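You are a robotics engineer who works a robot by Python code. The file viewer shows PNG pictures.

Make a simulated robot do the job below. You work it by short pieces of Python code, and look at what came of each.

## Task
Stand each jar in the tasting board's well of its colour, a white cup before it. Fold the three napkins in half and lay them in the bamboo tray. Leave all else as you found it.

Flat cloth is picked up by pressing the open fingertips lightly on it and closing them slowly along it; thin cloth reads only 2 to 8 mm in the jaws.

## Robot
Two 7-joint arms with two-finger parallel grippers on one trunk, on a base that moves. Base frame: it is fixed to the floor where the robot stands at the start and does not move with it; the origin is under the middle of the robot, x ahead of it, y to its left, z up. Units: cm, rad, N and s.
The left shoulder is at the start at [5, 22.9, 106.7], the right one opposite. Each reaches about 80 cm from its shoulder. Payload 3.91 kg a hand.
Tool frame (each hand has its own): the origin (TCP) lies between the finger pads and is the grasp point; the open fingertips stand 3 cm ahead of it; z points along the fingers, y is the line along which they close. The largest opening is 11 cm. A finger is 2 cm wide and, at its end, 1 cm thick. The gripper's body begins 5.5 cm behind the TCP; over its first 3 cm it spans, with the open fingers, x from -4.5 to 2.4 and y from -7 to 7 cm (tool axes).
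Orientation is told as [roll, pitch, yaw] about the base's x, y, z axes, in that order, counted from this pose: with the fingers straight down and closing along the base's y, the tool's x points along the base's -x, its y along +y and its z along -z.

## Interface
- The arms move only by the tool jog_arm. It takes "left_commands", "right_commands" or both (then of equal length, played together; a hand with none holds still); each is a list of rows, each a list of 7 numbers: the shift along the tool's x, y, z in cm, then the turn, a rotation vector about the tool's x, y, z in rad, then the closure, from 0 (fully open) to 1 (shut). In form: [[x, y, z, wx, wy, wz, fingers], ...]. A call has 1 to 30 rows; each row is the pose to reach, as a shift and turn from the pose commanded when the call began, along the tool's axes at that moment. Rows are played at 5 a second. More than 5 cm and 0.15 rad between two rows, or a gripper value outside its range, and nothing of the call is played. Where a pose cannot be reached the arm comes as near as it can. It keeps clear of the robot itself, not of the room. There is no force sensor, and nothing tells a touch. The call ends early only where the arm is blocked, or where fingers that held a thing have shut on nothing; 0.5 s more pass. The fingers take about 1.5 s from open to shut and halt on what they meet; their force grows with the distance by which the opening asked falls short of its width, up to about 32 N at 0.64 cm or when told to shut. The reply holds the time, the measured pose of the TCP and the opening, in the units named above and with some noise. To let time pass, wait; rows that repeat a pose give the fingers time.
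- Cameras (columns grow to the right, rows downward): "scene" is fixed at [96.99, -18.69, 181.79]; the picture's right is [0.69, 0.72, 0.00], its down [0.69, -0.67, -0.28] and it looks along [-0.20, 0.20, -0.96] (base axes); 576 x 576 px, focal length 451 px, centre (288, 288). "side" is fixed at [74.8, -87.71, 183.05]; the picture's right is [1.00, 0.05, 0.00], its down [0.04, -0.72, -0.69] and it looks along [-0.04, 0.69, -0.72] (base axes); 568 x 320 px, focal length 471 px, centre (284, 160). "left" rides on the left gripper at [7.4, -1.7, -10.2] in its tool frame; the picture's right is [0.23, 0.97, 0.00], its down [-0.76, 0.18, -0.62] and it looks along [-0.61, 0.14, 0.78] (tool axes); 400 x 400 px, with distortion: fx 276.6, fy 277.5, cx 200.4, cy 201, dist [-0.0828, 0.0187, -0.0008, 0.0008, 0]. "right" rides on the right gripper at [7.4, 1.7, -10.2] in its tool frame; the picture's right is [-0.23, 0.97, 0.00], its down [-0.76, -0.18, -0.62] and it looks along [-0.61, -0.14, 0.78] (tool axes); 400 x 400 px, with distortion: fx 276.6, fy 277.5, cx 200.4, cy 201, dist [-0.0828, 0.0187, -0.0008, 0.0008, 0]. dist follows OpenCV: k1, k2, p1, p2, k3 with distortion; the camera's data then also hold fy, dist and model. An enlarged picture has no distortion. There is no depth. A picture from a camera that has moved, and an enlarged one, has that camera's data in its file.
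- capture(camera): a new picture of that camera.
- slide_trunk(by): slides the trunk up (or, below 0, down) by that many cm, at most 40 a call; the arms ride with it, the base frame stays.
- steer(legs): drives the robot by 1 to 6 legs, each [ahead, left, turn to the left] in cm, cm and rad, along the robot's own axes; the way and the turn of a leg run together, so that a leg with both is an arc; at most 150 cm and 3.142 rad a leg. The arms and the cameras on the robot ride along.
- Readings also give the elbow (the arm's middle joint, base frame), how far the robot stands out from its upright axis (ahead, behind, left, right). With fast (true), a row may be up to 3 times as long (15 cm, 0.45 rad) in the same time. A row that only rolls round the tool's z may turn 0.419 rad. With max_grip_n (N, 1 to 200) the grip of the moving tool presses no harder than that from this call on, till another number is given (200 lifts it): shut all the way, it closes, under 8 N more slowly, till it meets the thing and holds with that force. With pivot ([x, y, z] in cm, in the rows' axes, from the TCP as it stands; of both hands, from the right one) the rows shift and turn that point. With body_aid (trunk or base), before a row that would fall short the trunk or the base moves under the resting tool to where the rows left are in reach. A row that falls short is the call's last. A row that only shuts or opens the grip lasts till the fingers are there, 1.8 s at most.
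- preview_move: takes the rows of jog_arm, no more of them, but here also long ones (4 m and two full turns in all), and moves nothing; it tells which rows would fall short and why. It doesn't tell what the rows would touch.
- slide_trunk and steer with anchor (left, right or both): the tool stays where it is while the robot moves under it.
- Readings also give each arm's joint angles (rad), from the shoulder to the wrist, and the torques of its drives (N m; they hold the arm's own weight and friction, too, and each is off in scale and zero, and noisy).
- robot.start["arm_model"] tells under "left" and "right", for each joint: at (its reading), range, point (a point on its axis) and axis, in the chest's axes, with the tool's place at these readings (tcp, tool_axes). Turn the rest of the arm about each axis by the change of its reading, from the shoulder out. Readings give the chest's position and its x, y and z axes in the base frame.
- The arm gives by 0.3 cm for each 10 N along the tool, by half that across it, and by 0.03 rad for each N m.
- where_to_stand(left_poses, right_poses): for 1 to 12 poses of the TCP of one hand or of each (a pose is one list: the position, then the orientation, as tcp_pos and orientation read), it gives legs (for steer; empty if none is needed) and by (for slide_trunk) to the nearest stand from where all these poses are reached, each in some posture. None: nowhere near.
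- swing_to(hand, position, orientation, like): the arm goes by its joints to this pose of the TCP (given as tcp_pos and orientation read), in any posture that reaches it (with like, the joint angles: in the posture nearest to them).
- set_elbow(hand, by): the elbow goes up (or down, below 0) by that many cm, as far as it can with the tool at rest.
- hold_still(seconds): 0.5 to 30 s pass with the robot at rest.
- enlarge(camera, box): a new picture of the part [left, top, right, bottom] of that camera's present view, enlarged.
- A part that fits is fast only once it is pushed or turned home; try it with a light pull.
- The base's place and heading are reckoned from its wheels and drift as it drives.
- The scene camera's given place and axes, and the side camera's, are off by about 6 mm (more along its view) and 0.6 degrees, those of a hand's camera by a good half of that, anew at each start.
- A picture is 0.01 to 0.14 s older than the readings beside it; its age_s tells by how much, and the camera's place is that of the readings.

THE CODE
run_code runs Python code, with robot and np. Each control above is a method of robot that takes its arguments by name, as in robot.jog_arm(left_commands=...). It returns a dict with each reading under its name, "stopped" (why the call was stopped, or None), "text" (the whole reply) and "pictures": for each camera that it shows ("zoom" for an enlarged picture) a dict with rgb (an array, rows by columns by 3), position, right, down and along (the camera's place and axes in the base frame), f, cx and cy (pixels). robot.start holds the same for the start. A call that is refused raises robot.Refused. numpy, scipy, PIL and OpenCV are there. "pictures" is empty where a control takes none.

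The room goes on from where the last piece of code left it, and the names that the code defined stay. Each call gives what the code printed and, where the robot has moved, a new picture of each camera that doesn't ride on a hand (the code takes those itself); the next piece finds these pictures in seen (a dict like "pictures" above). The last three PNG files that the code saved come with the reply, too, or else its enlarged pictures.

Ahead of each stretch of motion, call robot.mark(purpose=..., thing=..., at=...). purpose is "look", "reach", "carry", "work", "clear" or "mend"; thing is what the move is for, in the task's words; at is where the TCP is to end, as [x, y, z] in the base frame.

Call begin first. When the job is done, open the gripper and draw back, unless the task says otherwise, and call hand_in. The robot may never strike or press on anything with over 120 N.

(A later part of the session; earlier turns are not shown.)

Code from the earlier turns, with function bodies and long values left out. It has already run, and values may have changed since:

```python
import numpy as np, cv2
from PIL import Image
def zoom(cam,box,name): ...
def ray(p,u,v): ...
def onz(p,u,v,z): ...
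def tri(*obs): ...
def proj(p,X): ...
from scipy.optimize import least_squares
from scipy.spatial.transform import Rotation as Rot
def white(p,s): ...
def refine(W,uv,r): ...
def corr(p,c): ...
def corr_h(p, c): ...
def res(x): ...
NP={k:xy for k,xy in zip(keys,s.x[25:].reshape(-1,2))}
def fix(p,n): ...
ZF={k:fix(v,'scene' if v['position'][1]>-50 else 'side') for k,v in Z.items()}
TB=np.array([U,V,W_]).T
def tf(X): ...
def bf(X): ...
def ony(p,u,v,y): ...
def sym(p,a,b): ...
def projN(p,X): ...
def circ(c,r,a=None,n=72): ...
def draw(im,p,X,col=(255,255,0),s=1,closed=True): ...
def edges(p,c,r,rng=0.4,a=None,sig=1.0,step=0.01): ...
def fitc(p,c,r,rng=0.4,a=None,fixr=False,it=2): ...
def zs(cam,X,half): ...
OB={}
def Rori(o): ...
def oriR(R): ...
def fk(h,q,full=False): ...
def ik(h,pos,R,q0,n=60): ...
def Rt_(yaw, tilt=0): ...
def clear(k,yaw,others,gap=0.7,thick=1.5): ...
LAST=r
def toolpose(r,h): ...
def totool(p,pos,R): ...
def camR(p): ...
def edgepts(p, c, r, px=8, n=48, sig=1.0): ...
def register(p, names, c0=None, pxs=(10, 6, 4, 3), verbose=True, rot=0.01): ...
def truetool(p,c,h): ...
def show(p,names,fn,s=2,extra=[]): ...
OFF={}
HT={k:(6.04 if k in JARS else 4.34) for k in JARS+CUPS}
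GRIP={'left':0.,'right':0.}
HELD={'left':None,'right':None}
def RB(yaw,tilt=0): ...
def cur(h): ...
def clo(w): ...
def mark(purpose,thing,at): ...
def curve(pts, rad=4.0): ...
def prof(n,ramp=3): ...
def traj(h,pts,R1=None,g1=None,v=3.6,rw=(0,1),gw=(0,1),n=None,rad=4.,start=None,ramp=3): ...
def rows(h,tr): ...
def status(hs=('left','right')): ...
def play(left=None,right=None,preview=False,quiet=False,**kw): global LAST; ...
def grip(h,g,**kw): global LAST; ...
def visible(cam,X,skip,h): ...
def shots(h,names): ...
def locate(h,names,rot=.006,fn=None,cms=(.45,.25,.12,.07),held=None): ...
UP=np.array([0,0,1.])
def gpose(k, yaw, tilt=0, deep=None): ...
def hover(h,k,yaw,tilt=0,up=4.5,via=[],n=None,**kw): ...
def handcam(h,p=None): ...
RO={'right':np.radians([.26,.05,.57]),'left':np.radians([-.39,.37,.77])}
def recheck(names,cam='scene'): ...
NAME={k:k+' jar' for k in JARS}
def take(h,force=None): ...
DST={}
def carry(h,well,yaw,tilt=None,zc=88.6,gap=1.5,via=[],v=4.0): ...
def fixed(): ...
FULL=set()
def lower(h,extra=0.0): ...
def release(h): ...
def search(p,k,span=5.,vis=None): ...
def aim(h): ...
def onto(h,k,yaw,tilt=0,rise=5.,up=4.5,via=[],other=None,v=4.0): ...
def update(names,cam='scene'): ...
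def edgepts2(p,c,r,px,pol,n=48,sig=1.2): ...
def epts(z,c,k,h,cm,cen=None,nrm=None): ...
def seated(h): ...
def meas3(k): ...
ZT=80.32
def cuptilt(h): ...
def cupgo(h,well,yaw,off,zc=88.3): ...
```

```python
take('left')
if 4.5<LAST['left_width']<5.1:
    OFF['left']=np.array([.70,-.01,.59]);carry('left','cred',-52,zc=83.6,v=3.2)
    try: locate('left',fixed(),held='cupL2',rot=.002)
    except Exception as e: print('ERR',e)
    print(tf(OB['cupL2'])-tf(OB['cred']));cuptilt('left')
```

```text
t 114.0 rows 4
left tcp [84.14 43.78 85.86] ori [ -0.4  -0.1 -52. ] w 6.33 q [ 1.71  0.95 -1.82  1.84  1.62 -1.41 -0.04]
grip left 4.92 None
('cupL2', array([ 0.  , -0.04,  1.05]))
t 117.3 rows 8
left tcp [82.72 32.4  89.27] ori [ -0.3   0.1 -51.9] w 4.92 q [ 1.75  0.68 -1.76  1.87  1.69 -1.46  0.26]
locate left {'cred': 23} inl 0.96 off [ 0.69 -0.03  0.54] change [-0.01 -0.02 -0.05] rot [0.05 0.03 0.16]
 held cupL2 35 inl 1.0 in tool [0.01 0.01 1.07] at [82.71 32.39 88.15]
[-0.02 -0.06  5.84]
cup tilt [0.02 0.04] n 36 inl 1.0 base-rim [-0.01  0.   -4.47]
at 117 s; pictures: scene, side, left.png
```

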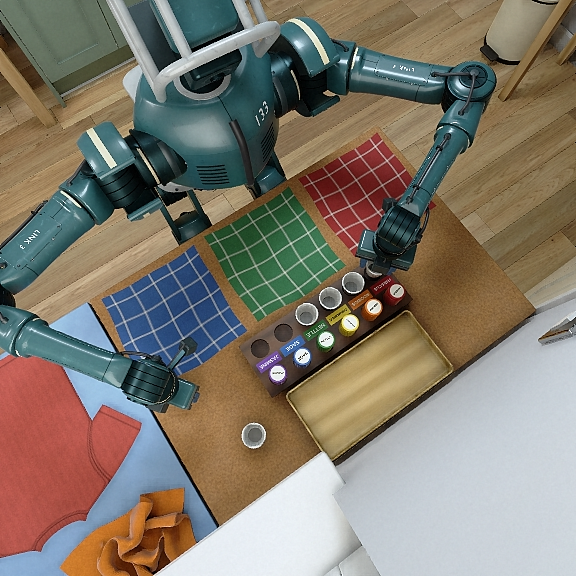

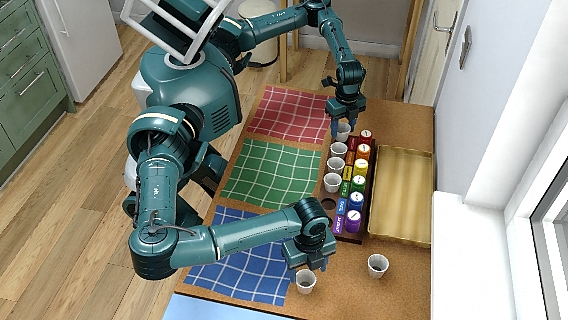

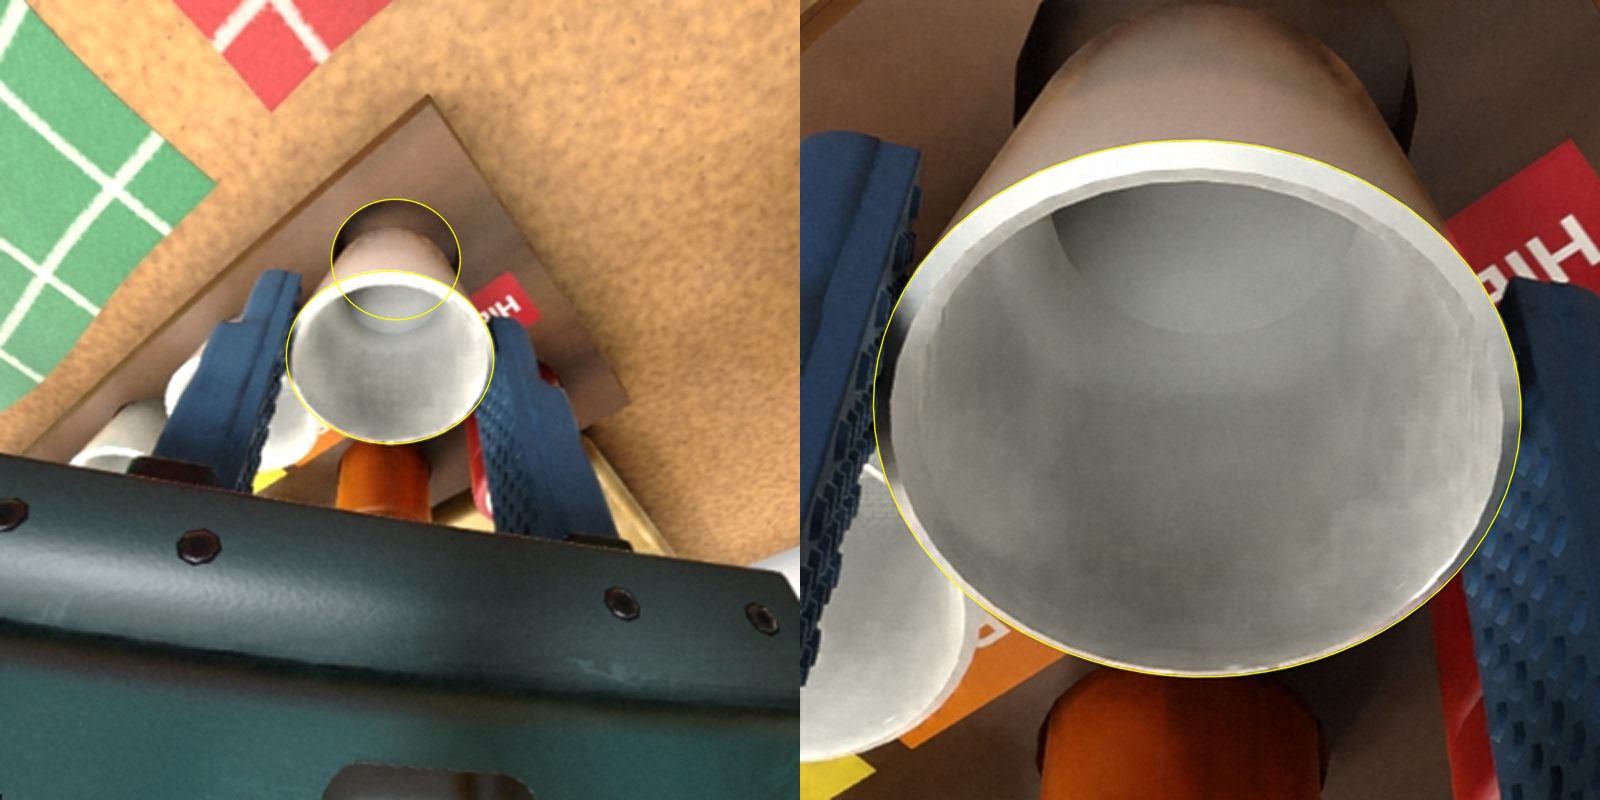

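```python
def ortho(p,z,u0,u1,v0,v1,s=20):
    # top view in the table frame: up = far (u), left = +v
    uu=np.arange(u1,u0,-1/s);vv=np.arange(v1,v0,-1/s);Vv,Uu=np.meshgrid(vv,uu)
    X=np.c_[Uu.ravel(),Vv.ravel(),np.full(Uu.size,z)]@TB.T;uv=projN(p,X).reshape(*Uu.shape,2).astype(np.float32)
    return cv2.remap(p['rgb'],uv[...,0],uv[...,1],cv2.INTER_CUBIC),uu,vv
def cmask(im,c):
    hsv=cv2.cvtColor(im,cv2.COLOR_RGB2HSV);H,S,Vv=[hsv[...,i].astype(int) for i in range(3)]
    m={'blue':(H>100)&(H<120),'green':(H>50)&(H<85),'red':(H>170)|(H<4)}[c]&(S>70)&(Vv>40)
    m=cv2.morphologyEx(m.astype(np.uint8),cv2.MORPH_CLOSE,np.ones((15,15),np.uint8))
    n,l,st,_=cv2.connectedComponentsWithStats(m);return l==1+st[1:,4].argmax()
NV={'blue':(-26,4),'green':(2,32),'red':(30,60)}
def outline(c,p):
    im,uu,vv=ortho(p,ZT+.1,49,80,*NV[c]);m=cmask(im,c)
    row=m[np.abs(uu-64.7).argmin()];vl,vr=vv[row].max(),vv[row].min();out=[]
    for v in np.linspace(vr+1.5,vl-1.5,9):
        col=m[:,np.abs(vv-v).argmin()];out.append((v,uu[col].min(),uu[col].max(),(uu[col].min()+uu[col].max())/2))
    return vr,vl,np.array(out),im
NO={}
for c in NV:
    vr,vl,o,im=outline(c,ZF['s_'+c]);NO[c]=(vr,vl,o);print(c,round(vr,2),round(vl,2));print(o.T)
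def Rn(tilt=0,yaw=-90): return TB@Rot.from_euler('y',-np.radians(tilt)).as_matrix()@Rt_(yaw)
def tipP(u,v,z,tilt=0): 
    R=Rn(tilt);return bf([u,v,z])-3*R[:,2],R
for c in NV:
    vr,vl,o=NO[c];print(c,end=': ')
    play(left=[(*tipP(64.7,vl-2.5,z),.5) for z in(90,80.4,100)],right=[(*tipP(64.7,vr+2.5,z),.5) for z in(90,80.4,100)],preview=True)
W=[(80,100,10),(100,100,25),(108.3,92,35),(103,87,22),(98,81.5,10)]
play(left=[(*tipP(u,26.7,z,t),.5) for u,z,t in W],right=[(*tipP(u,7.1,z,t),.5) for u,z,t in W],preview=True)
```

```text
blue -23.85 1.25
[[-22.35 -19.59 -16.82 -14.06 -11.3   -8.54  -5.77  -3.01  -0.25]
 [ 52.2   52.6   52.9   52.95  52.9   53.    53.2   53.15  52.85]
 [ 77.    77.05  77.35  77.75  78.    77.9   77.65  77.45  77.45]
 [ 64.6   64.83  65.13  65.35  65.45  65.45  65.43  65.3   65.15]]
green 4.0 29.0
[[ 5.5   8.25 11.   13.75 16.5  19.25 22.   24.75 27.5 ]
 [52.2  52.55 52.9  52.95 52.9  53.   53.15 53.1  52.85]
 [77.   77.   77.3  77.75 77.95 77.9  77.6  77.45 77.45]
 [64.6  64.78 65.1  65.35 65.43 65.45 65.38 65.28 65.15]]
red 31.75 56.7
[[33.25 35.99 38.74 41.48 44.23 46.97 49.71 52.46 55.2 ]
 [52.2  52.55 52.9  52.9  52.9  53.   53.15 53.15 52.85]
 [76.95 76.95 77.25 77.65 77.9  77.85 77.55 77.4  77.35]
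 [64.58 64.75 65.08 65.28 65.4  65.43 65.35 65.28 65.1 ]]
blue: every row is in reach
green: every row is in reach
red: every row is in reach
every row is in reach
at 117 s; pictures: scene, side
```

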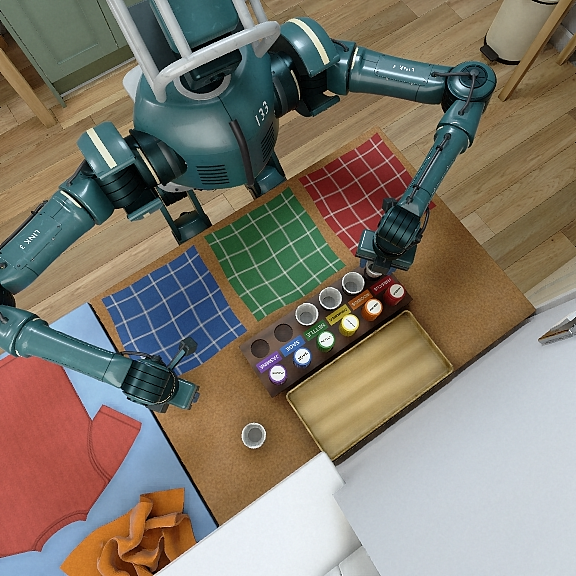

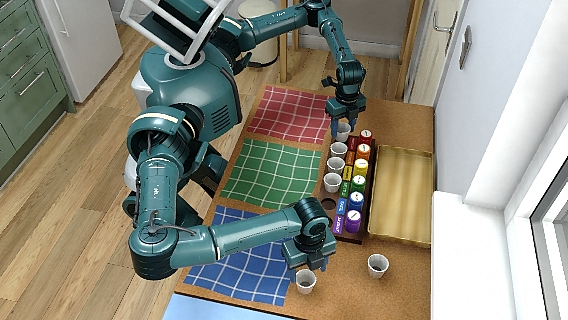

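```python
def pinchpt(c,h,inset=2.5):
    vr,vl,o=NO[c];v=vl-inset if h=='left' else vr+inset
    return float(np.interp(v,o[:,0],o[:,3])),v
def lower0(h,extra=0.0):
    k,d=HELD[h];well=DST[h];p0,R=cur(h)
    p=OB[well]+UP*(HT[k]-1.2+0.03-extra)-R@d;mark('carry',NAME[k],p);dz=p0[2]-p[2]
    play(**{h:[(np.r_[p[:2],p0[2]-dz*f],R,GRIP[h]) for f in(.12,.3,.5,.72,.9,1.)]});p,R=cur(h);OB[k]=p+R@d;FULL.add(well)
    print('seat',tf(OB[k])-tf(OB[well])-UP*(HT[k]-1.2))
OFF['left']=np.array([.70,-.02,.58]);lower0('left',.05);cuptilt('left')
W0=4.4
if seated('left'):
    release('left');p0,_=cur('left');p,R=tipP(*pinchpt('green','left'),ZT+5)
    mark('reach','green napkin',p-5*UP)
    play(left=traj('left',[p0+6*UP,np.r_[p[:2],p0[2]+6],p],R,clo(W0),rw=(.25,.9),gw=(.35,.8),v=3.8,rad=3))
    X=meas3('cupL2');OB['cupL2']=X;print(tf(X-OB['cred']));ok=aim('right')
```

```text
t 118.8 rows 6
left tcp [82.8  32.45 86.67] ori [  0.2   0.2 -52. ] w 4.92 q [ 1.7   0.68 -1.78  1.87  1.63 -1.42  0.27]
seat [0.07 0.01 0.01]
cup tilt [ 0.38 -0.2 ] n 36 inl 0.97 base-rim [-0.    0.04 -4.46]
grip left 5.99 None
t 121.6 rows 10
left tcp [65.15 26.52 88.37] ori [ -0.2  -0.1 -90.2] w 4.51 q [ 1.76  0.55 -1.74  2.42  1.63 -1.41  0.27]
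   scene 2.482 1.0   side 2.475 0.99   cupL2 [82.81 32.53 85.59] [0.02 0.02]
[0.08 0.08 3.28]
search cupR1 [0. 0. 0.] 40.0 40.0
locate right {'cupR1': 48} inl 1.0 off [0.91 0.46 0.64] change [ 0.02  0.01 -0.06] rot [0.18 0.07 0.21]
to go [-0.25 -0.21 -3.88]
at 122 s; pictures: scene, side, right.png
```

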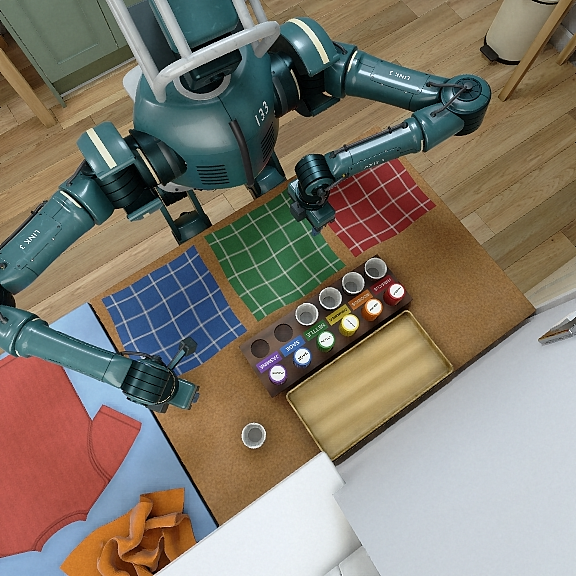

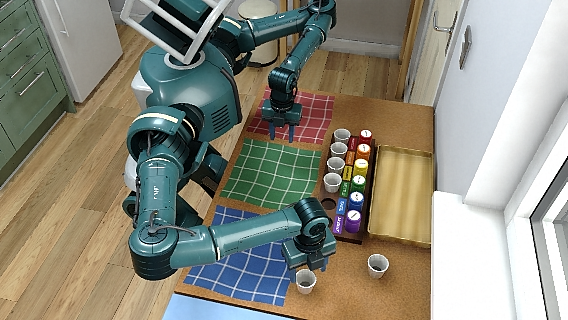

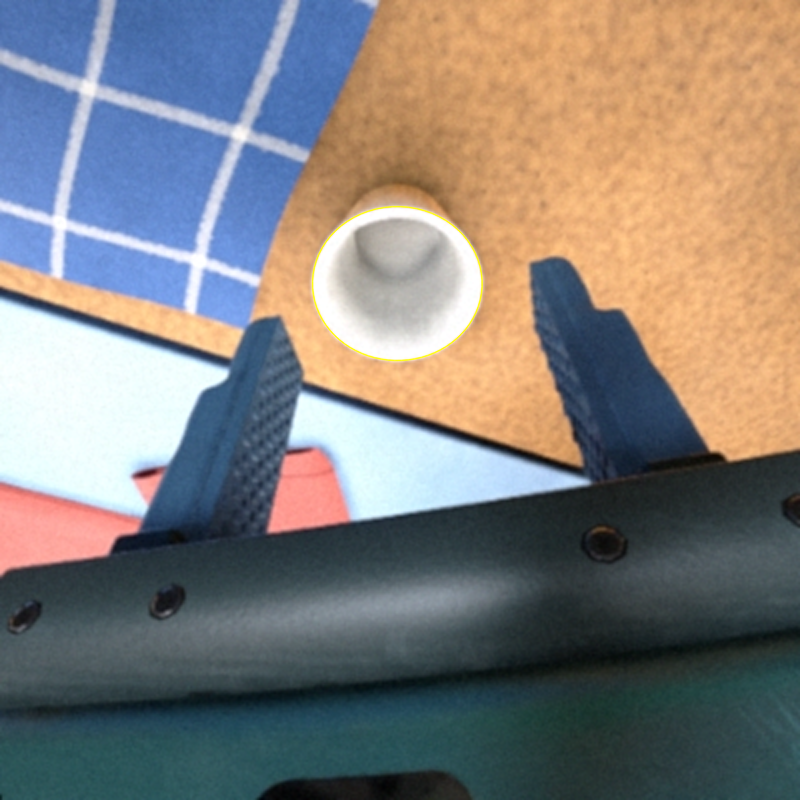

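```python
cupgo('right','cblue',-55,[.7,.28,.66],zc=84.2)
```

```text
t 122.8 rows 4
right tcp [ 81.17 -17.61  85.82] ori [  0.1  -0.1 -55.1] w 6.44 q [ 1.95  1.24 -2.11  1.89 -1.51  1.36 -1.56]
grip right 4.88 None
('cupR1', array([-0.02, -0.01,  1.03]))
t 126.9 rows 11
right tcp [82.55  7.52 89.28] ori [ -0.1  -0.2 -54.8] w 4.88 q [ 1.92  0.55 -1.96  1.84 -1.34  1.3  -0.97]
locate right {'green': 21, 'cupL4': 33, 'cblue': 16} inl 0.99 off [0.63 0.24 0.68] change [-0.07 -0.04  0.02] rot [0.4  0.32 0.41]
 held cupR1 34 inl 1.0 in tool [ 0.04 -0.02  1.05] at [82.45  7.48 88.25]
[-0.31  0.02  5.94]
cup tilt [-0.98  0.08] n 34 inl 1.0 base-rim [ 0.02 -0.1  -4.51]
at 127 s; pictures: scene, side, right.png
```

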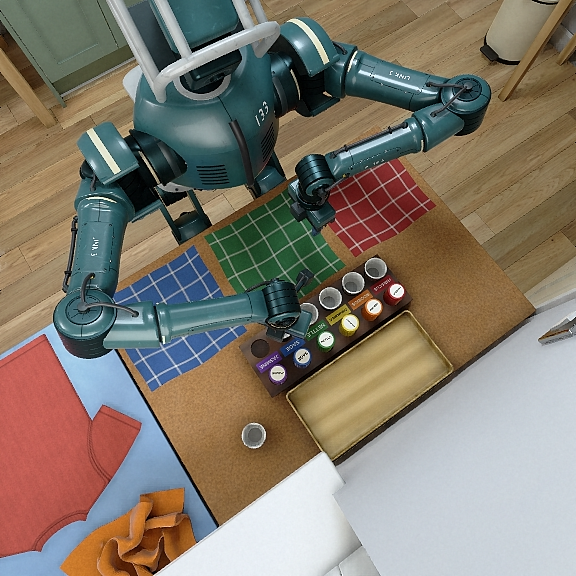

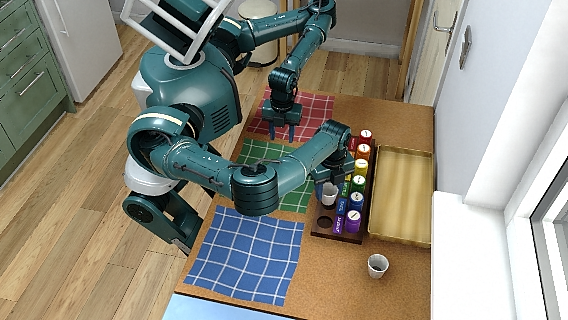

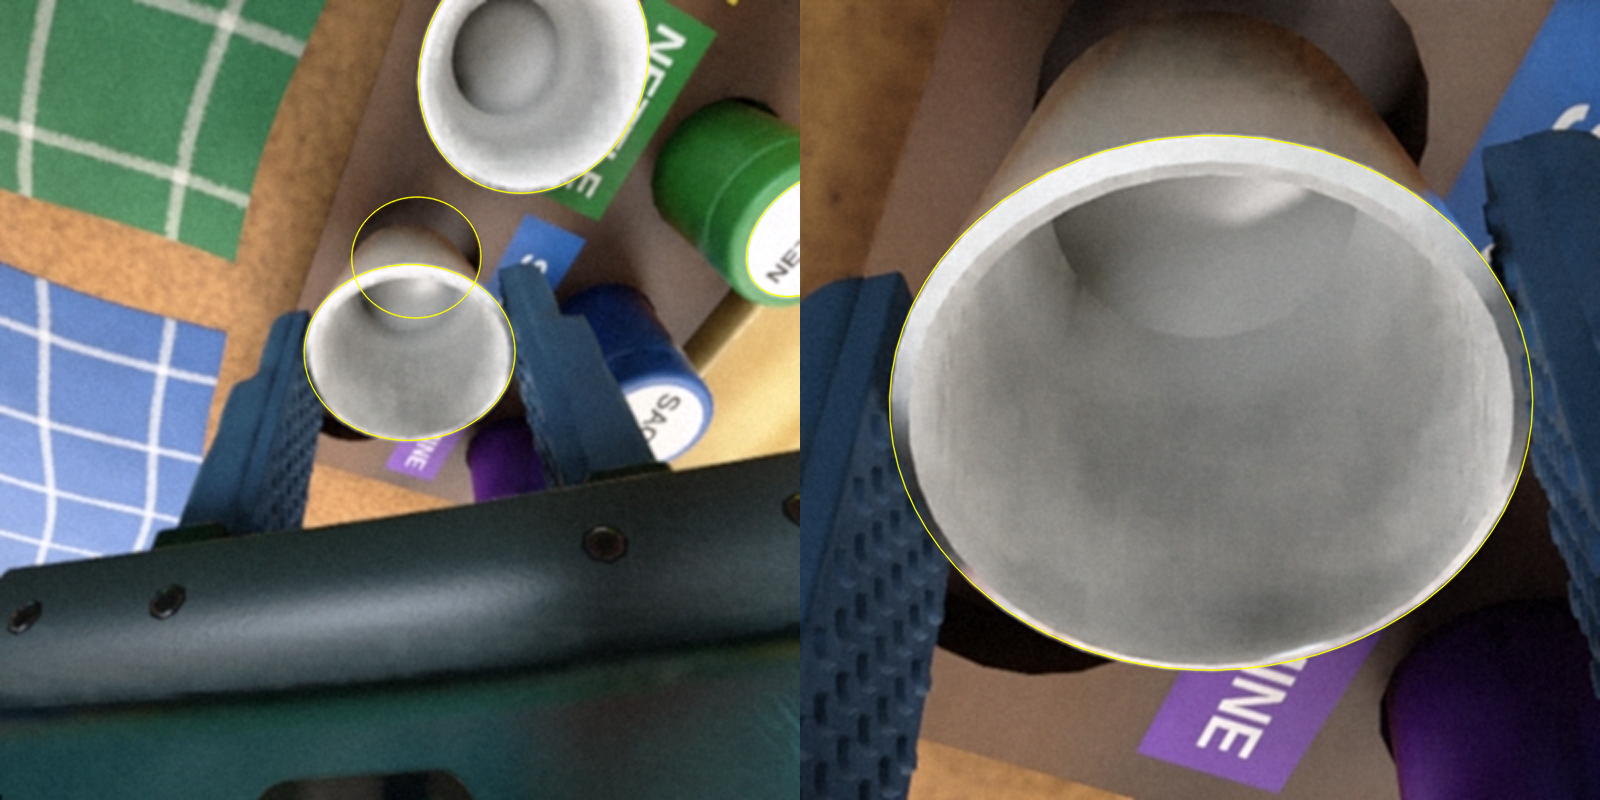

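```python
lower('right',.04)
if seated('right'):
    release('right');OFF['right']=np.array([.6,.45,.68]);onto('right','cupR2',-15,10,up=4.0,v=4.0);ok=aim('right');X=meas3('cupR1');OB['cupR1']=X;print(tf(X-OB['cblue']))
```

```text
t 128.4 rows 6
right tcp [82.9   7.36 86.68] ori [  0.   -0.2 -54.7] w 4.88 q [ 1.87  0.54 -1.99  1.83 -1.39  1.26 -0.97]
locate right {'cupL4': 33} inl 0.97 off [0.6  0.27 0.75] change [-0.03  0.04  0.07] rot [0.11 0.   0.13]
 held cupR1 36 inl 0.97 in tool [ 0.04 -0.01  1.03] at [82.83  7.42 85.72]
seat [ 0.07 -0.04  0.13] slip [ 0.    0.01 -0.02]
grip right 5.99 None
t 131.4 rows 11
right tcp [97.06 -9.62 89.73] ori [  0. -10. -15.] w 6.59 q [ 1.84  0.73 -1.97  1.37 -1.47  1.29 -2.27]
search cupR2 [-0.12 -0.02  0.  ] 40.0 40.0
locate right {'cupR2': 48} inl 1.0 off [0.69 0.54 0.72] change [0.09 0.09 0.04] rot [0.02 0.09 0.21]
to go [-0.   -0.12 -3.93]
   scene 2.484 1.0   side 2.492 0.55   cupR1 [82.89  7.34 85.59] [0.02 0.02]
[ 0.13 -0.11  3.28]
at 131 s; pictures: scene, side, right.png
```

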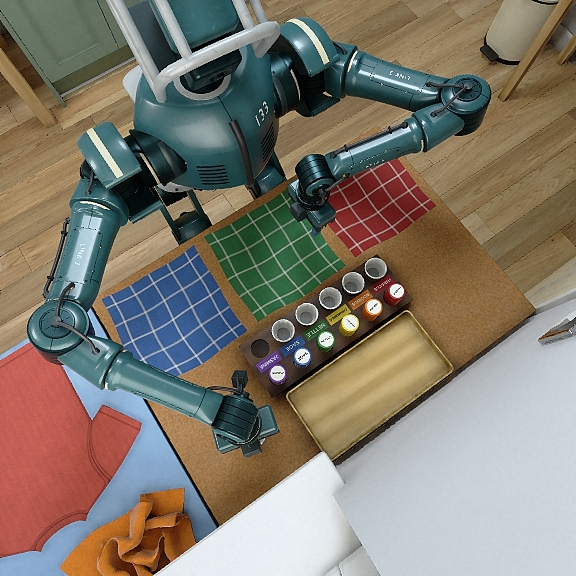

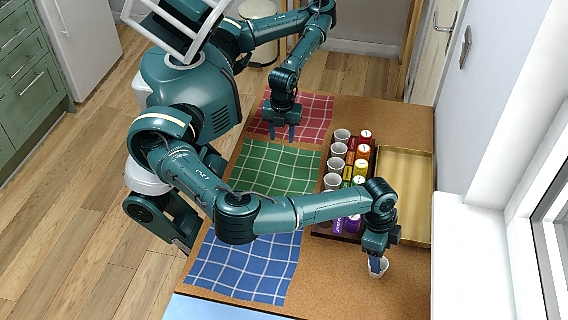

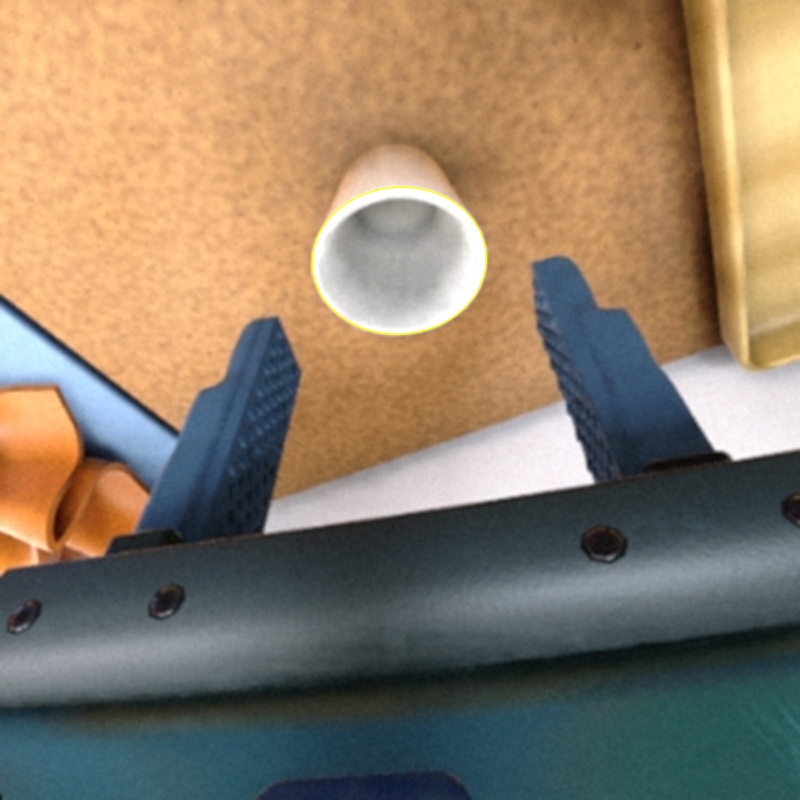

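```python
cupgo('right','cpurple',-55,[.68,.3,.69],zc=88.3)
```

```text
t 132.5 rows 4
right tcp [97.2  -9.68 85.86] ori [  0.  -10.1 -15. ] w 6.59 q [ 1.76  0.72 -1.98  1.36 -1.51  1.22 -2.25]
grip right 4.85 None
('cupR2', array([0.05, 0.02, 1.07]))
t 136.6 rows 11
right tcp [82.64  1.31 89.37] ori [ -0.2  -9.8 -54.9] w 4.85 q [ 1.96  0.66 -2.02  1.96 -1.5   1.38 -0.95]
locate right {'blue': 21, 'cupR1': 32, 'cpurple': 10} inl 1.0 off [0.67 0.36 0.67] change [-0.01  0.06 -0.02] rot [0.08 0.28 0.38]
 held cupR2 35 inl 1.0 in tool [ 0.02 -0.03  1.11] at [82.69  1.21 88.24]
[-0.08  0.01  5.93]
cup tilt [-0.18  0.43] n 35 inl 1.0 base-rim [-0.03 -0.   -4.46]
at 137 s; pictures: scene, side, right.png
```

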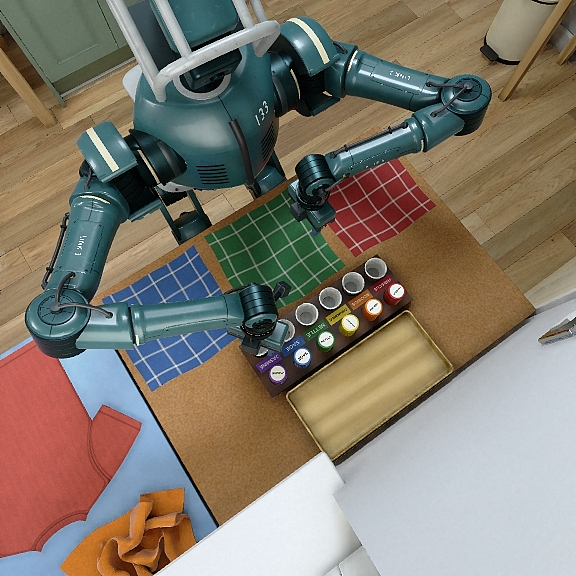

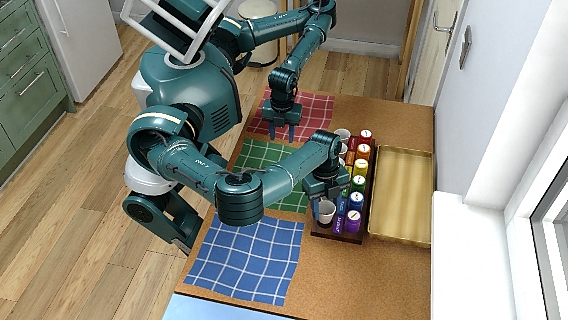

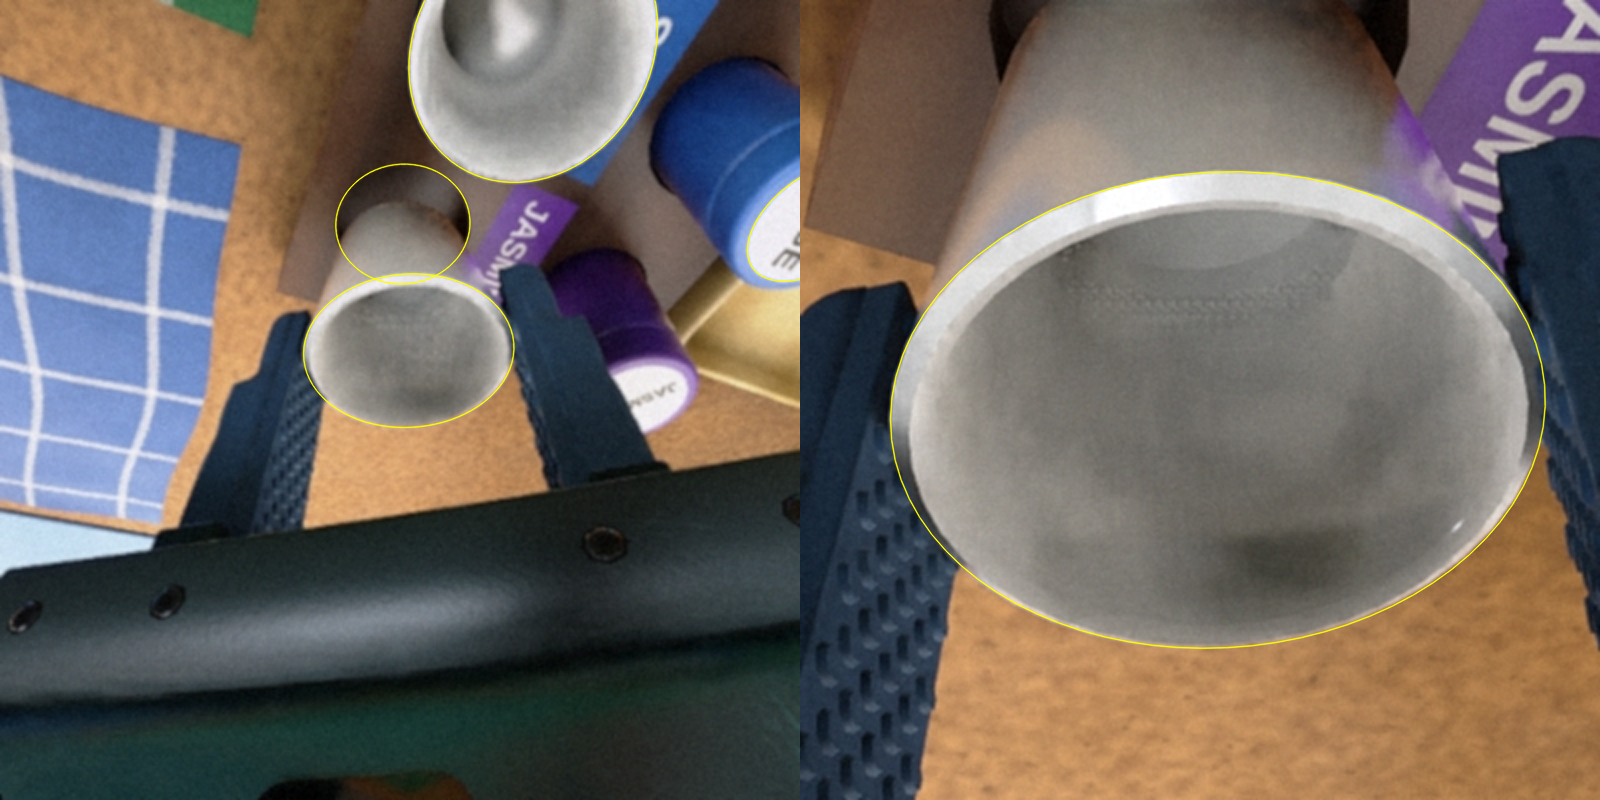

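```python
lower('right',.06)
if seated('right'):
    release('right');OFF['right']=np.array([.72,.22,.66]);p0,_=cur('right');p,R=tipP(*pinchpt('green','right'),ZT+5)
    mark('reach','green napkin',p-5*UP)
    tr=traj('right',[p0+6*UP,np.r_[p[:2],p0[2]+6],p],R,clo(W0),rw=(.25,.9),gw=(.35,.8),v=3.8,rad=3)
    t=robot.preview_move(right_commands=rows('right',tr))['text'];print(t)
    if 'every row' in t: play(right=tr)
    X=meas3('cupR2');OB['cupR2']=X;print(tf(X-OB['cpurple']))
    for h in('left','right'):
        p=robot.capture(camera=h)['pictures'][h];RO[h]=np.radians([0,.1,.45]);g=handcam(h,p)
        im=cv2.resize(p['rgb'],(800,800),interpolation=cv2.INTER_CUBIC)
        for k,xy in NP.items():
            X=np.r_[xy,ZT+.1]
            if (X-g['position'])@g['along']>4:
                uv=projN(g,X)[0]*2+.5
                if np.abs(uv).max()<2000: cv2.circle(im,(int(uv[0]),int(uv[1])),3,(255,0,0),-1)
        Image.fromarray(im).save(h+'.png')
```

```text
t 138.1 rows 6
right tcp [82.71  1.39 86.7 ] ori [ -0.2  -9.9 -54.9] w 4.85 q [ 1.91  0.65 -2.05  1.95 -1.55  1.33 -0.93]
locate right {'cupR1': 36} inl 1.0 off [0.65 0.34 0.71] change [-0.03 -0.03  0.04] rot [0.15 0.13 0.2 ]
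 held cupR2 35 inl 1.0 in tool [ 0.03 -0.03  1.1 ] at [82.76  1.21 85.65]
seat [-0.01  0.01  0.06] slip [ 0.01  0.   -0.01]
grip right 5.96 None
every row is in reach
t 141.1 rows 10
right tcp [64.64  6.59 88.28] ori [ -0.1   0.1 -90.2] w 4.48 q [ 2.02  0.63 -2.    2.5  -1.46  1.19  0.21]
   scene 2.484 1.0   side 2.483 1.0   cupR2 [82.74  1.24 85.59] [0.01 0.01]
[-0.03  0.04  3.28]
at 141 s; pictures: scene, side, left.png, right.png
```

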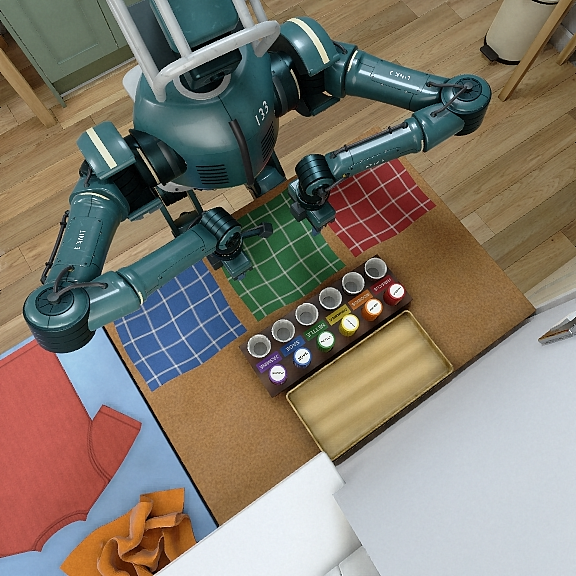

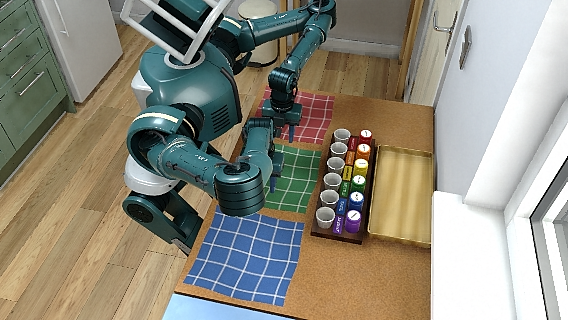

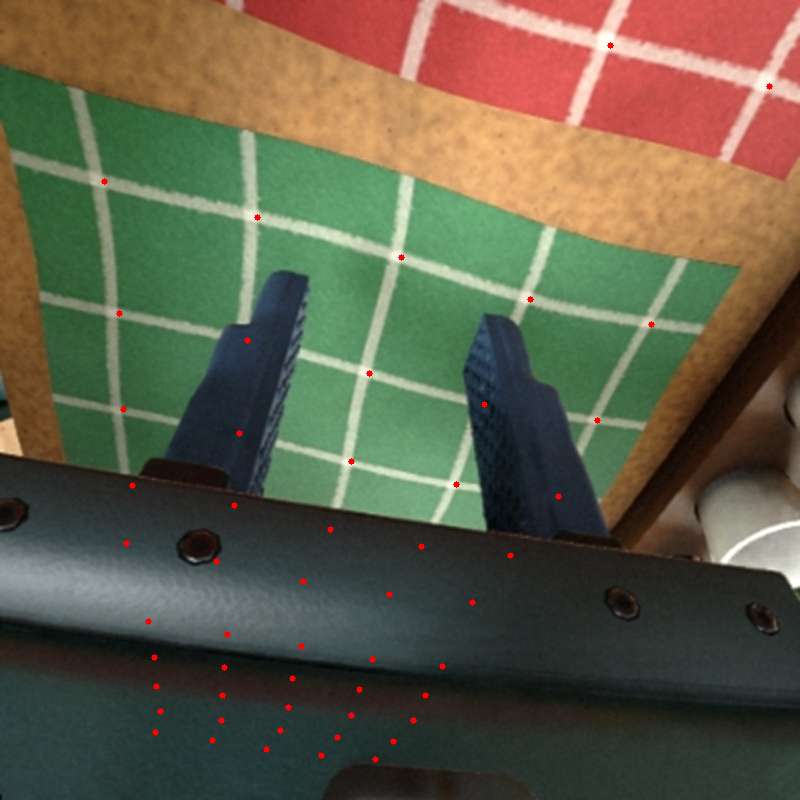

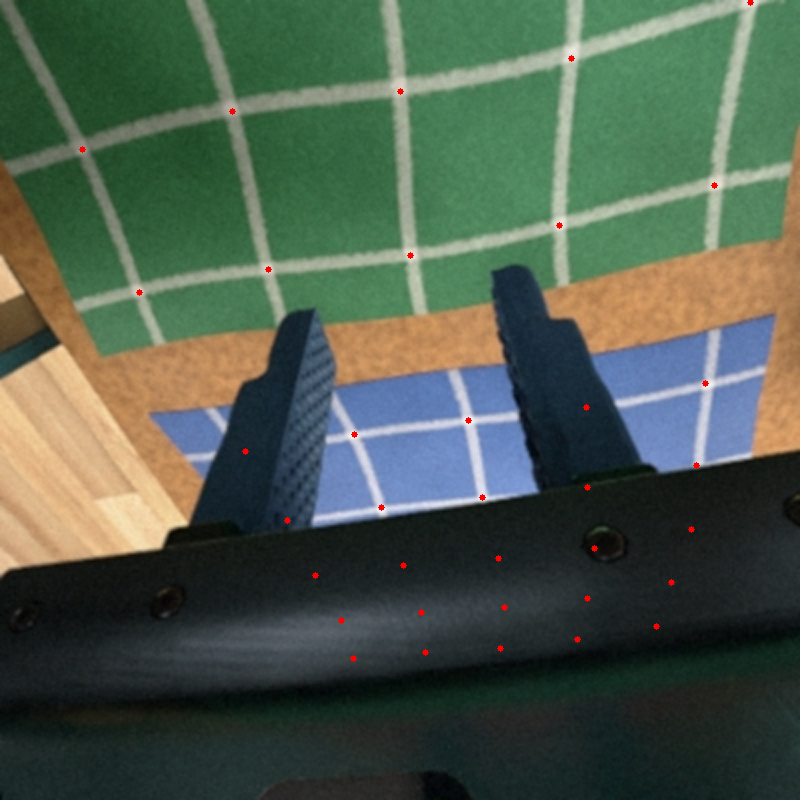

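```python
def locate_grid(h,cols,verbose=True):
    p=robot.capture(camera=h)['pictures'][h];g=handcam(h,p);B=camR(p)
    c0=np.r_[B.T@(g['position']-p['position']),B.T@Rot.from_matrix(camR(g)@B.T).as_rotvec()]
    W=white(p,2.2);ob=[]
    for k,xy in NP.items():
        X=np.r_[xy,80.43];d=X-g['position']
        if k[0] not in cols or d@g['along']<.66*np.linalg.norm(d): continue
        if not visible(g['position'],X+np.array([[.6,0,0],[-.6,0,0],[0,.6,0],[0,-.6,0]]),None,h).all(): continue
        a=refine(W,projN(g,X)[0],6)
        if a is not None: ob.append((X,a))
    X=np.array([o[0] for o in ob]);A=np.array([o[1] for o in ob])
    s=least_squares(lambda x:np.r_[(projN(corr_h(p,x),X)-A).ravel()/.6,(x[:3]-c0[:3])/.5,(x[3:]-c0[3:])/.004],c0,loss='cauchy')
    pt,Rt=truetool(p,s.x,h);pos,R=toolpose(LAST,h);old=OFF[h].copy();OFF[h]=pt-pos;RO[h]=Rot.from_matrix(Rt@R.T).as_rotvec()
    print('grid',h,len(ob),'rms',np.sqrt(np.mean(s.fun[:-6]**2)).round(2),'off',OFF[h],'change',OFF[h]-old,'rot',np.degrees(RO[h]))
locate_grid('left',['green','red']);locate_grid('right',['green','blue']);status()
def fingers(im,z,h,s=2):
    p,R=cur(h);w=LAST[h+'_width']/2
    for sy in(-1,1):
        draw(im,z,p+np.array([[1,sy*w,3],[-1,sy*w,3],[-1,sy*(w+1),3],[1,sy*(w+1),3]])@R.T,s=s)
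        draw(im,z,p+np.array([[-1,sy*w,3],[-1,sy*w,0]])@R.T,s=s)
for h,n in(('left','a'),('right','b')):
    z=zs('side',cur(h)[0]-2*UP,27);im=cv2.resize(z['rgb'],(1136,640),interpolation=cv2.INTER_CUBIC);fingers(im,z,h);Image.fromarray(im).save(n+'.png')
# tray floor and rim
z=zs('side',bf([102.3,5,81]),45);im=cv2.resize(z['rgb'],(1136,640),interpolation=cv2.INTER_CUBIC)
def rect(u0,u1,v0,v1,zz): return np.array([bf([u0,v0,zz]),bf([u1,v0,zz]),bf([u1,v1,zz]),bf([u0,v1,zz])])
draw(im,z,rect(94,110.7,.3,33.5,82.6),s=2);draw(im,z,rect(95,109.7,1.3,32.5,80.7),(255,0,0),s=2);Image.fromarray(im).save('c.png')
```

```text
grid left 10 rms 0.44 off [ 0.94 -0.11  0.57] change [ 0.24 -0.09 -0.01] rot [ 0.06 -0.02  0.42]
grid right 12 rms 0.58 off [0.72 0.05 0.58] change [-0.   -0.17 -0.08] rot [0.31 0.   0.42]
left tcp [65.42 26.49 88.38] ori [ -0.2  -0.1 -90.1] w 4.51 q [ 1.76  0.55 -1.74  2.42  1.63 -1.41  0.27]
right tcp [64.67  6.42 88.2 ] ori [ -0.1   0.1 -90.2] w 4.48 q [ 2.02  0.63 -2.    2.5  -1.46  1.19  0.21]
at 141 s; pictures: a.png, b.png, c.png
```

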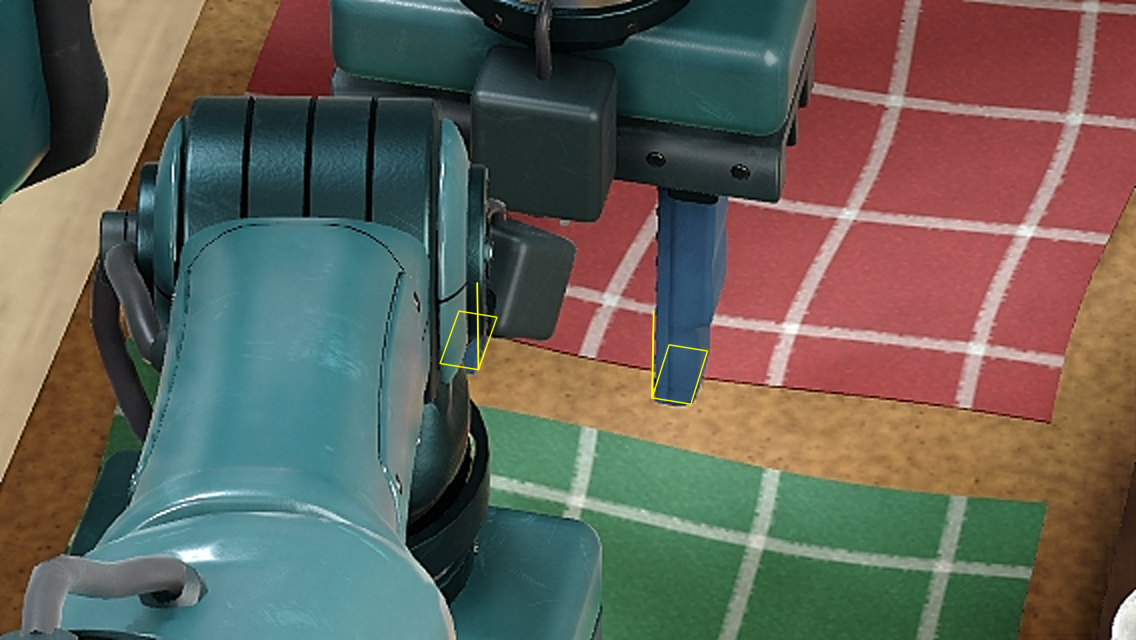

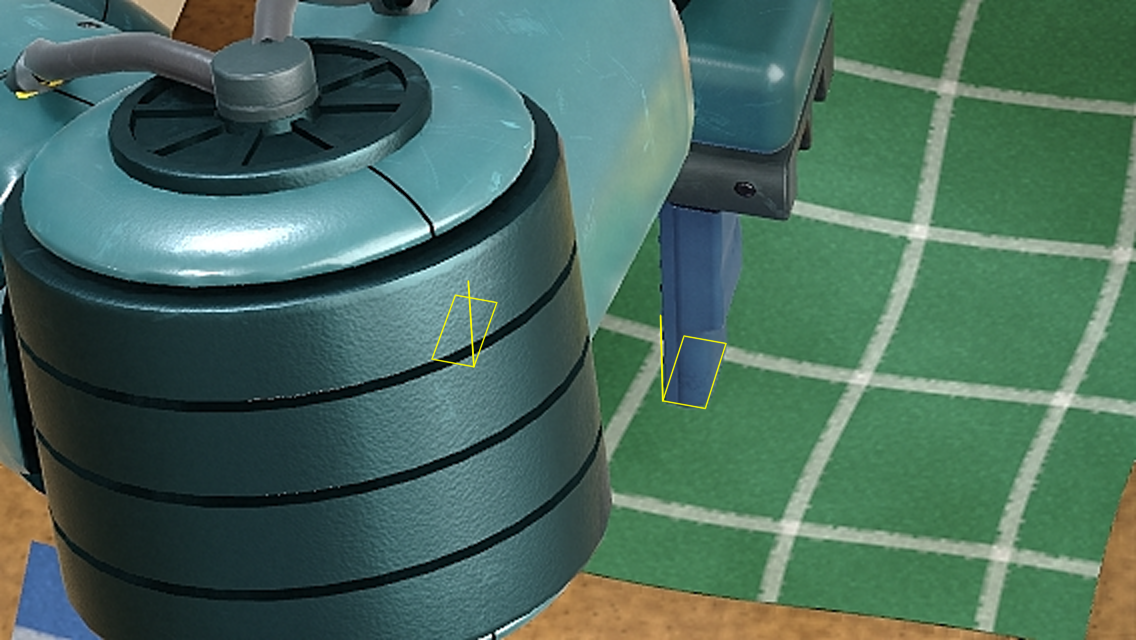

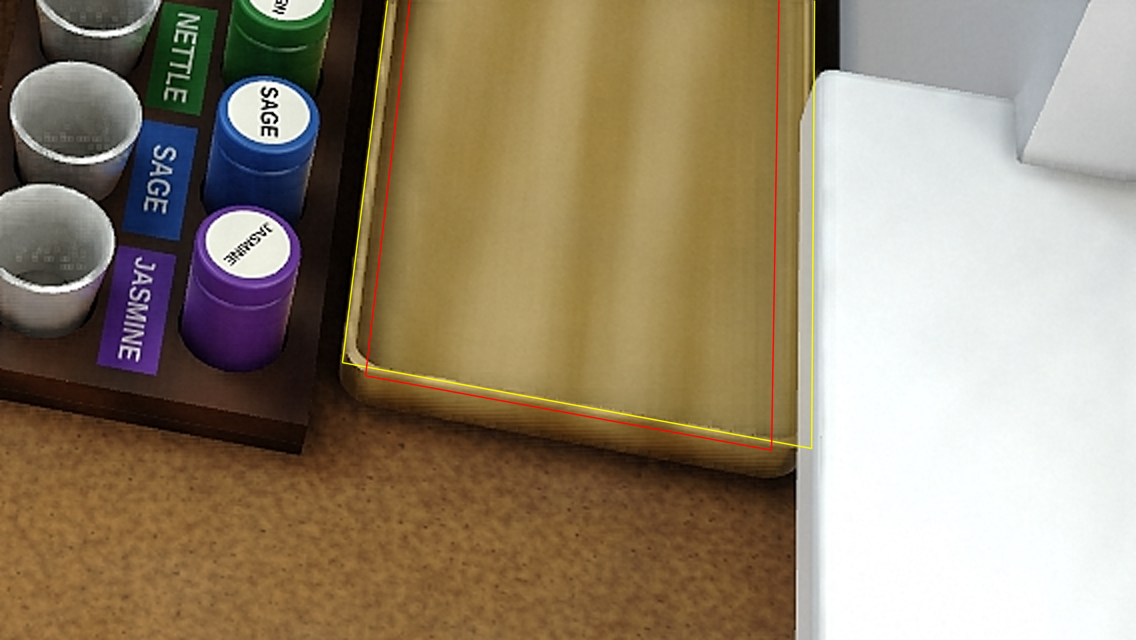

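```python
def force(h,r0,r1):
    q=np.array(r1[h+'_joint angles']);p,R,pts,ax=fk(h,q,True);J=np.cross(ax,p-pts)/100
    d=np.array(r1[h+'_joint torques'])-np.array(r0[h+'_joint torques'])
    F=np.linalg.lstsq(J[:6],-d[:6],rcond=None)[0];return F,d
def press(c,z=80.3):
    global R_before
    R_before=LAST;tr={}
    for h in('left','right'):
        p0,_=cur(h);p,R=tipP(*pinchpt(c,h),z);dz=p0[2]-p[2]
        tr[h]=[(np.r_[p[:2],p0[2]-dz*f],R,GRIP[h]) for f in(.15,.4,.65,.83,.94,1.)]
    mark('reach',c+' napkin',tr['right'][-1][0]);play(**tr)
    for h in tr: print(h,'lag',(cur(h)[0]-tr[h][-1][0]),'F',*force(h,R_before,LAST))
def handpics(fn='h.png',box=None):
    ims=[]
    for h in('left','right'):
        p=robot.capture(camera=h)['pictures'][h] if box is None else robot.enlarge(camera=h,box=box)['pictures']['zoom']
        ims.append(cv2.resize(p['rgb'],(800,800),interpolation=cv2.INTER_CUBIC))
    Image.fromarray(np.hstack(ims)).save(fn)
press('green');handpics()
```

```text
t 142.9 rows 6
left tcp [65.19 26.47 83.62] ori [  0.1  -0.1 -90.1] w 4.29 q [ 1.65  0.53 -1.84  2.41  1.44 -1.36  0.3 ]
right tcp [64.67  6.43 83.51] ori [  0.    0.  -90.1] w 4.22 q [ 1.92  0.57 -2.12  2.48 -1.66  1.13  0.28]
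left lag [-0.01 -0.03  0.32] F [0.95 0.41 7.81] [-1.72 -0.32 -1.94  0.23 -0.18  0.23 -0.01]
right lag [-0.   -0.07  0.21] F [2.08 1.49 1.12] [-0.24 -0.57 -1.22  1.17 -0.24 -0.06  0.04]
at 143 s; pictures: scene, side, h.png
```

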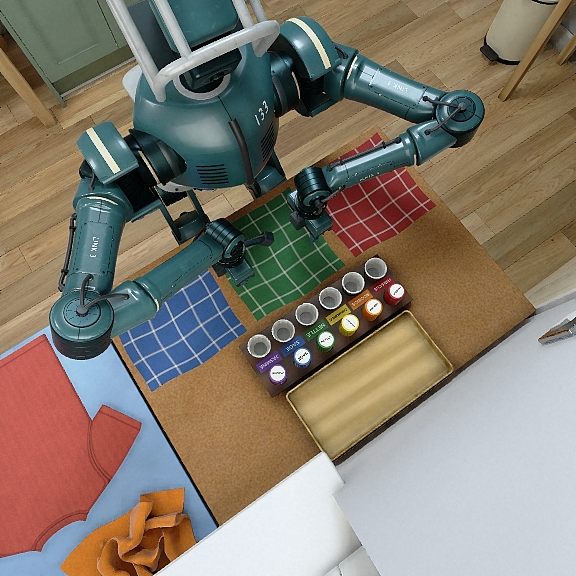

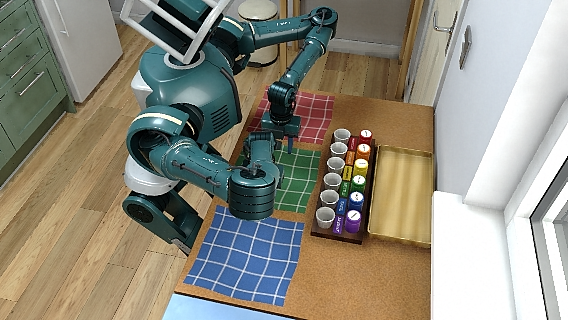

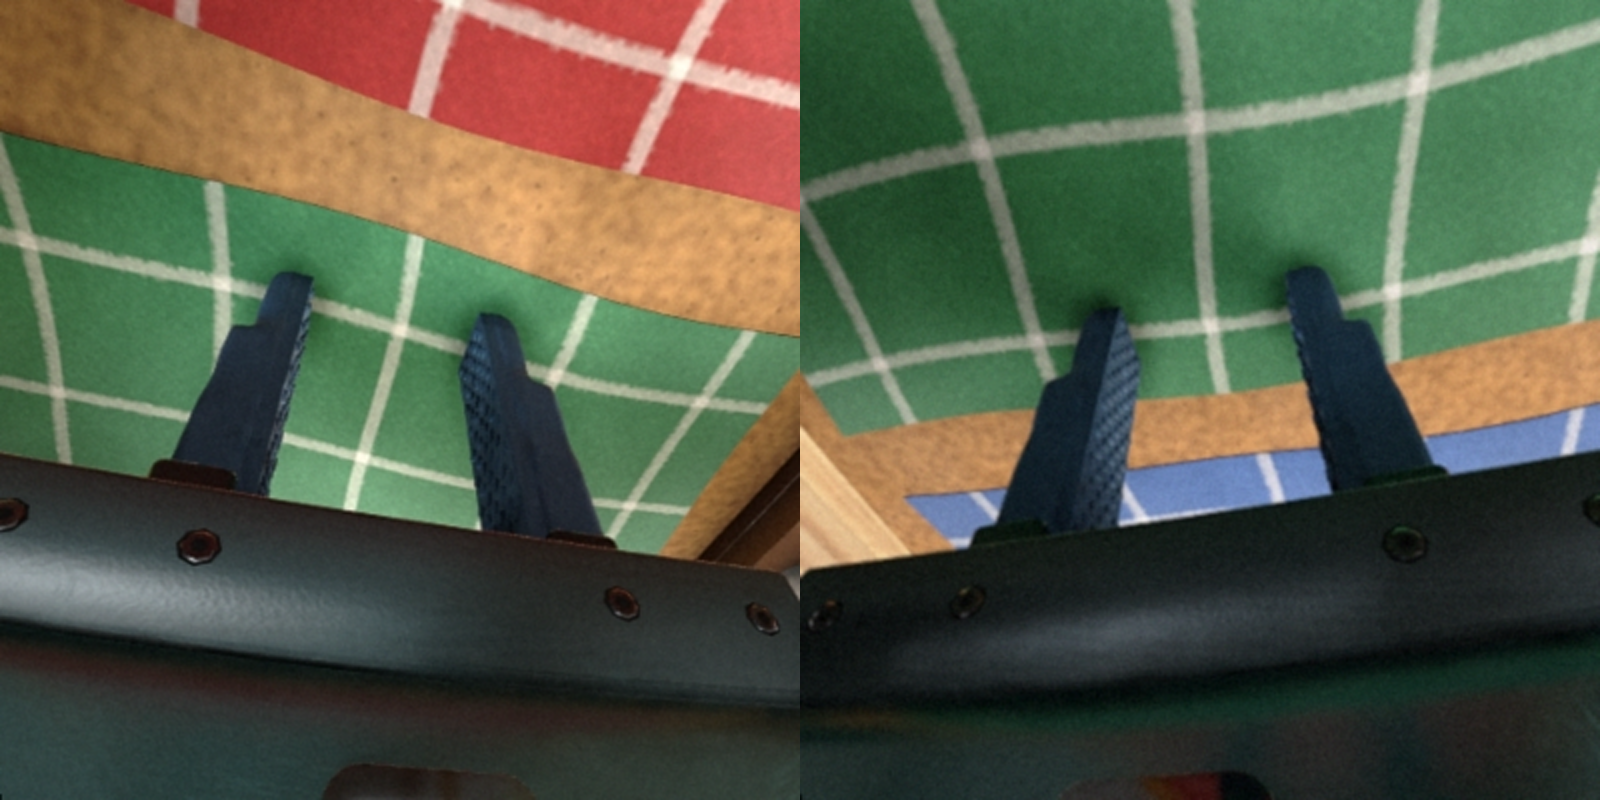

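```python
def pinch(c):
    global LAST
    mark('work',c+' napkin',cur('right')[0])
    rr=[[0,0,0,0,0,0,clo(w)] for w in(3.8,3.3,2.8,2.3,1.8,1.3,0.)]
    LAST=robot.jog_arm(left_commands=rr,right_commands=rr,max_grip_n=25);GRIP['left']=GRIP['right']=1.0
    print(LAST['time'],LAST['stopped']);status()
pinch('green');handpics()
z=zs('side',bf([65,17,82]),55);Image.fromarray(z['rgb']).resize((1136,640),Image.LANCZOS).save('a.png')
z=zs('scene',bf([65,17,81]),85);Image.fromarray(z['rgb']).resize((900,900),Image.LANCZOS).save('b.png')
```

```text
146.2 None
left tcp [65.18 26.45 83.62] ori [  0.4   0.  -89.8] w 0.18 q [ 1.65  0.53 -1.84  2.41  1.44 -1.37  0.32]
right tcp [64.67  6.47 83.51] ori [ -0.1  -0.1 -89.7] w 0.18 q [ 1.92  0.57 -2.12  2.48 -1.66  1.13  0.27]
at 146 s; pictures: scene, side, h.png, a.png, b.png
```

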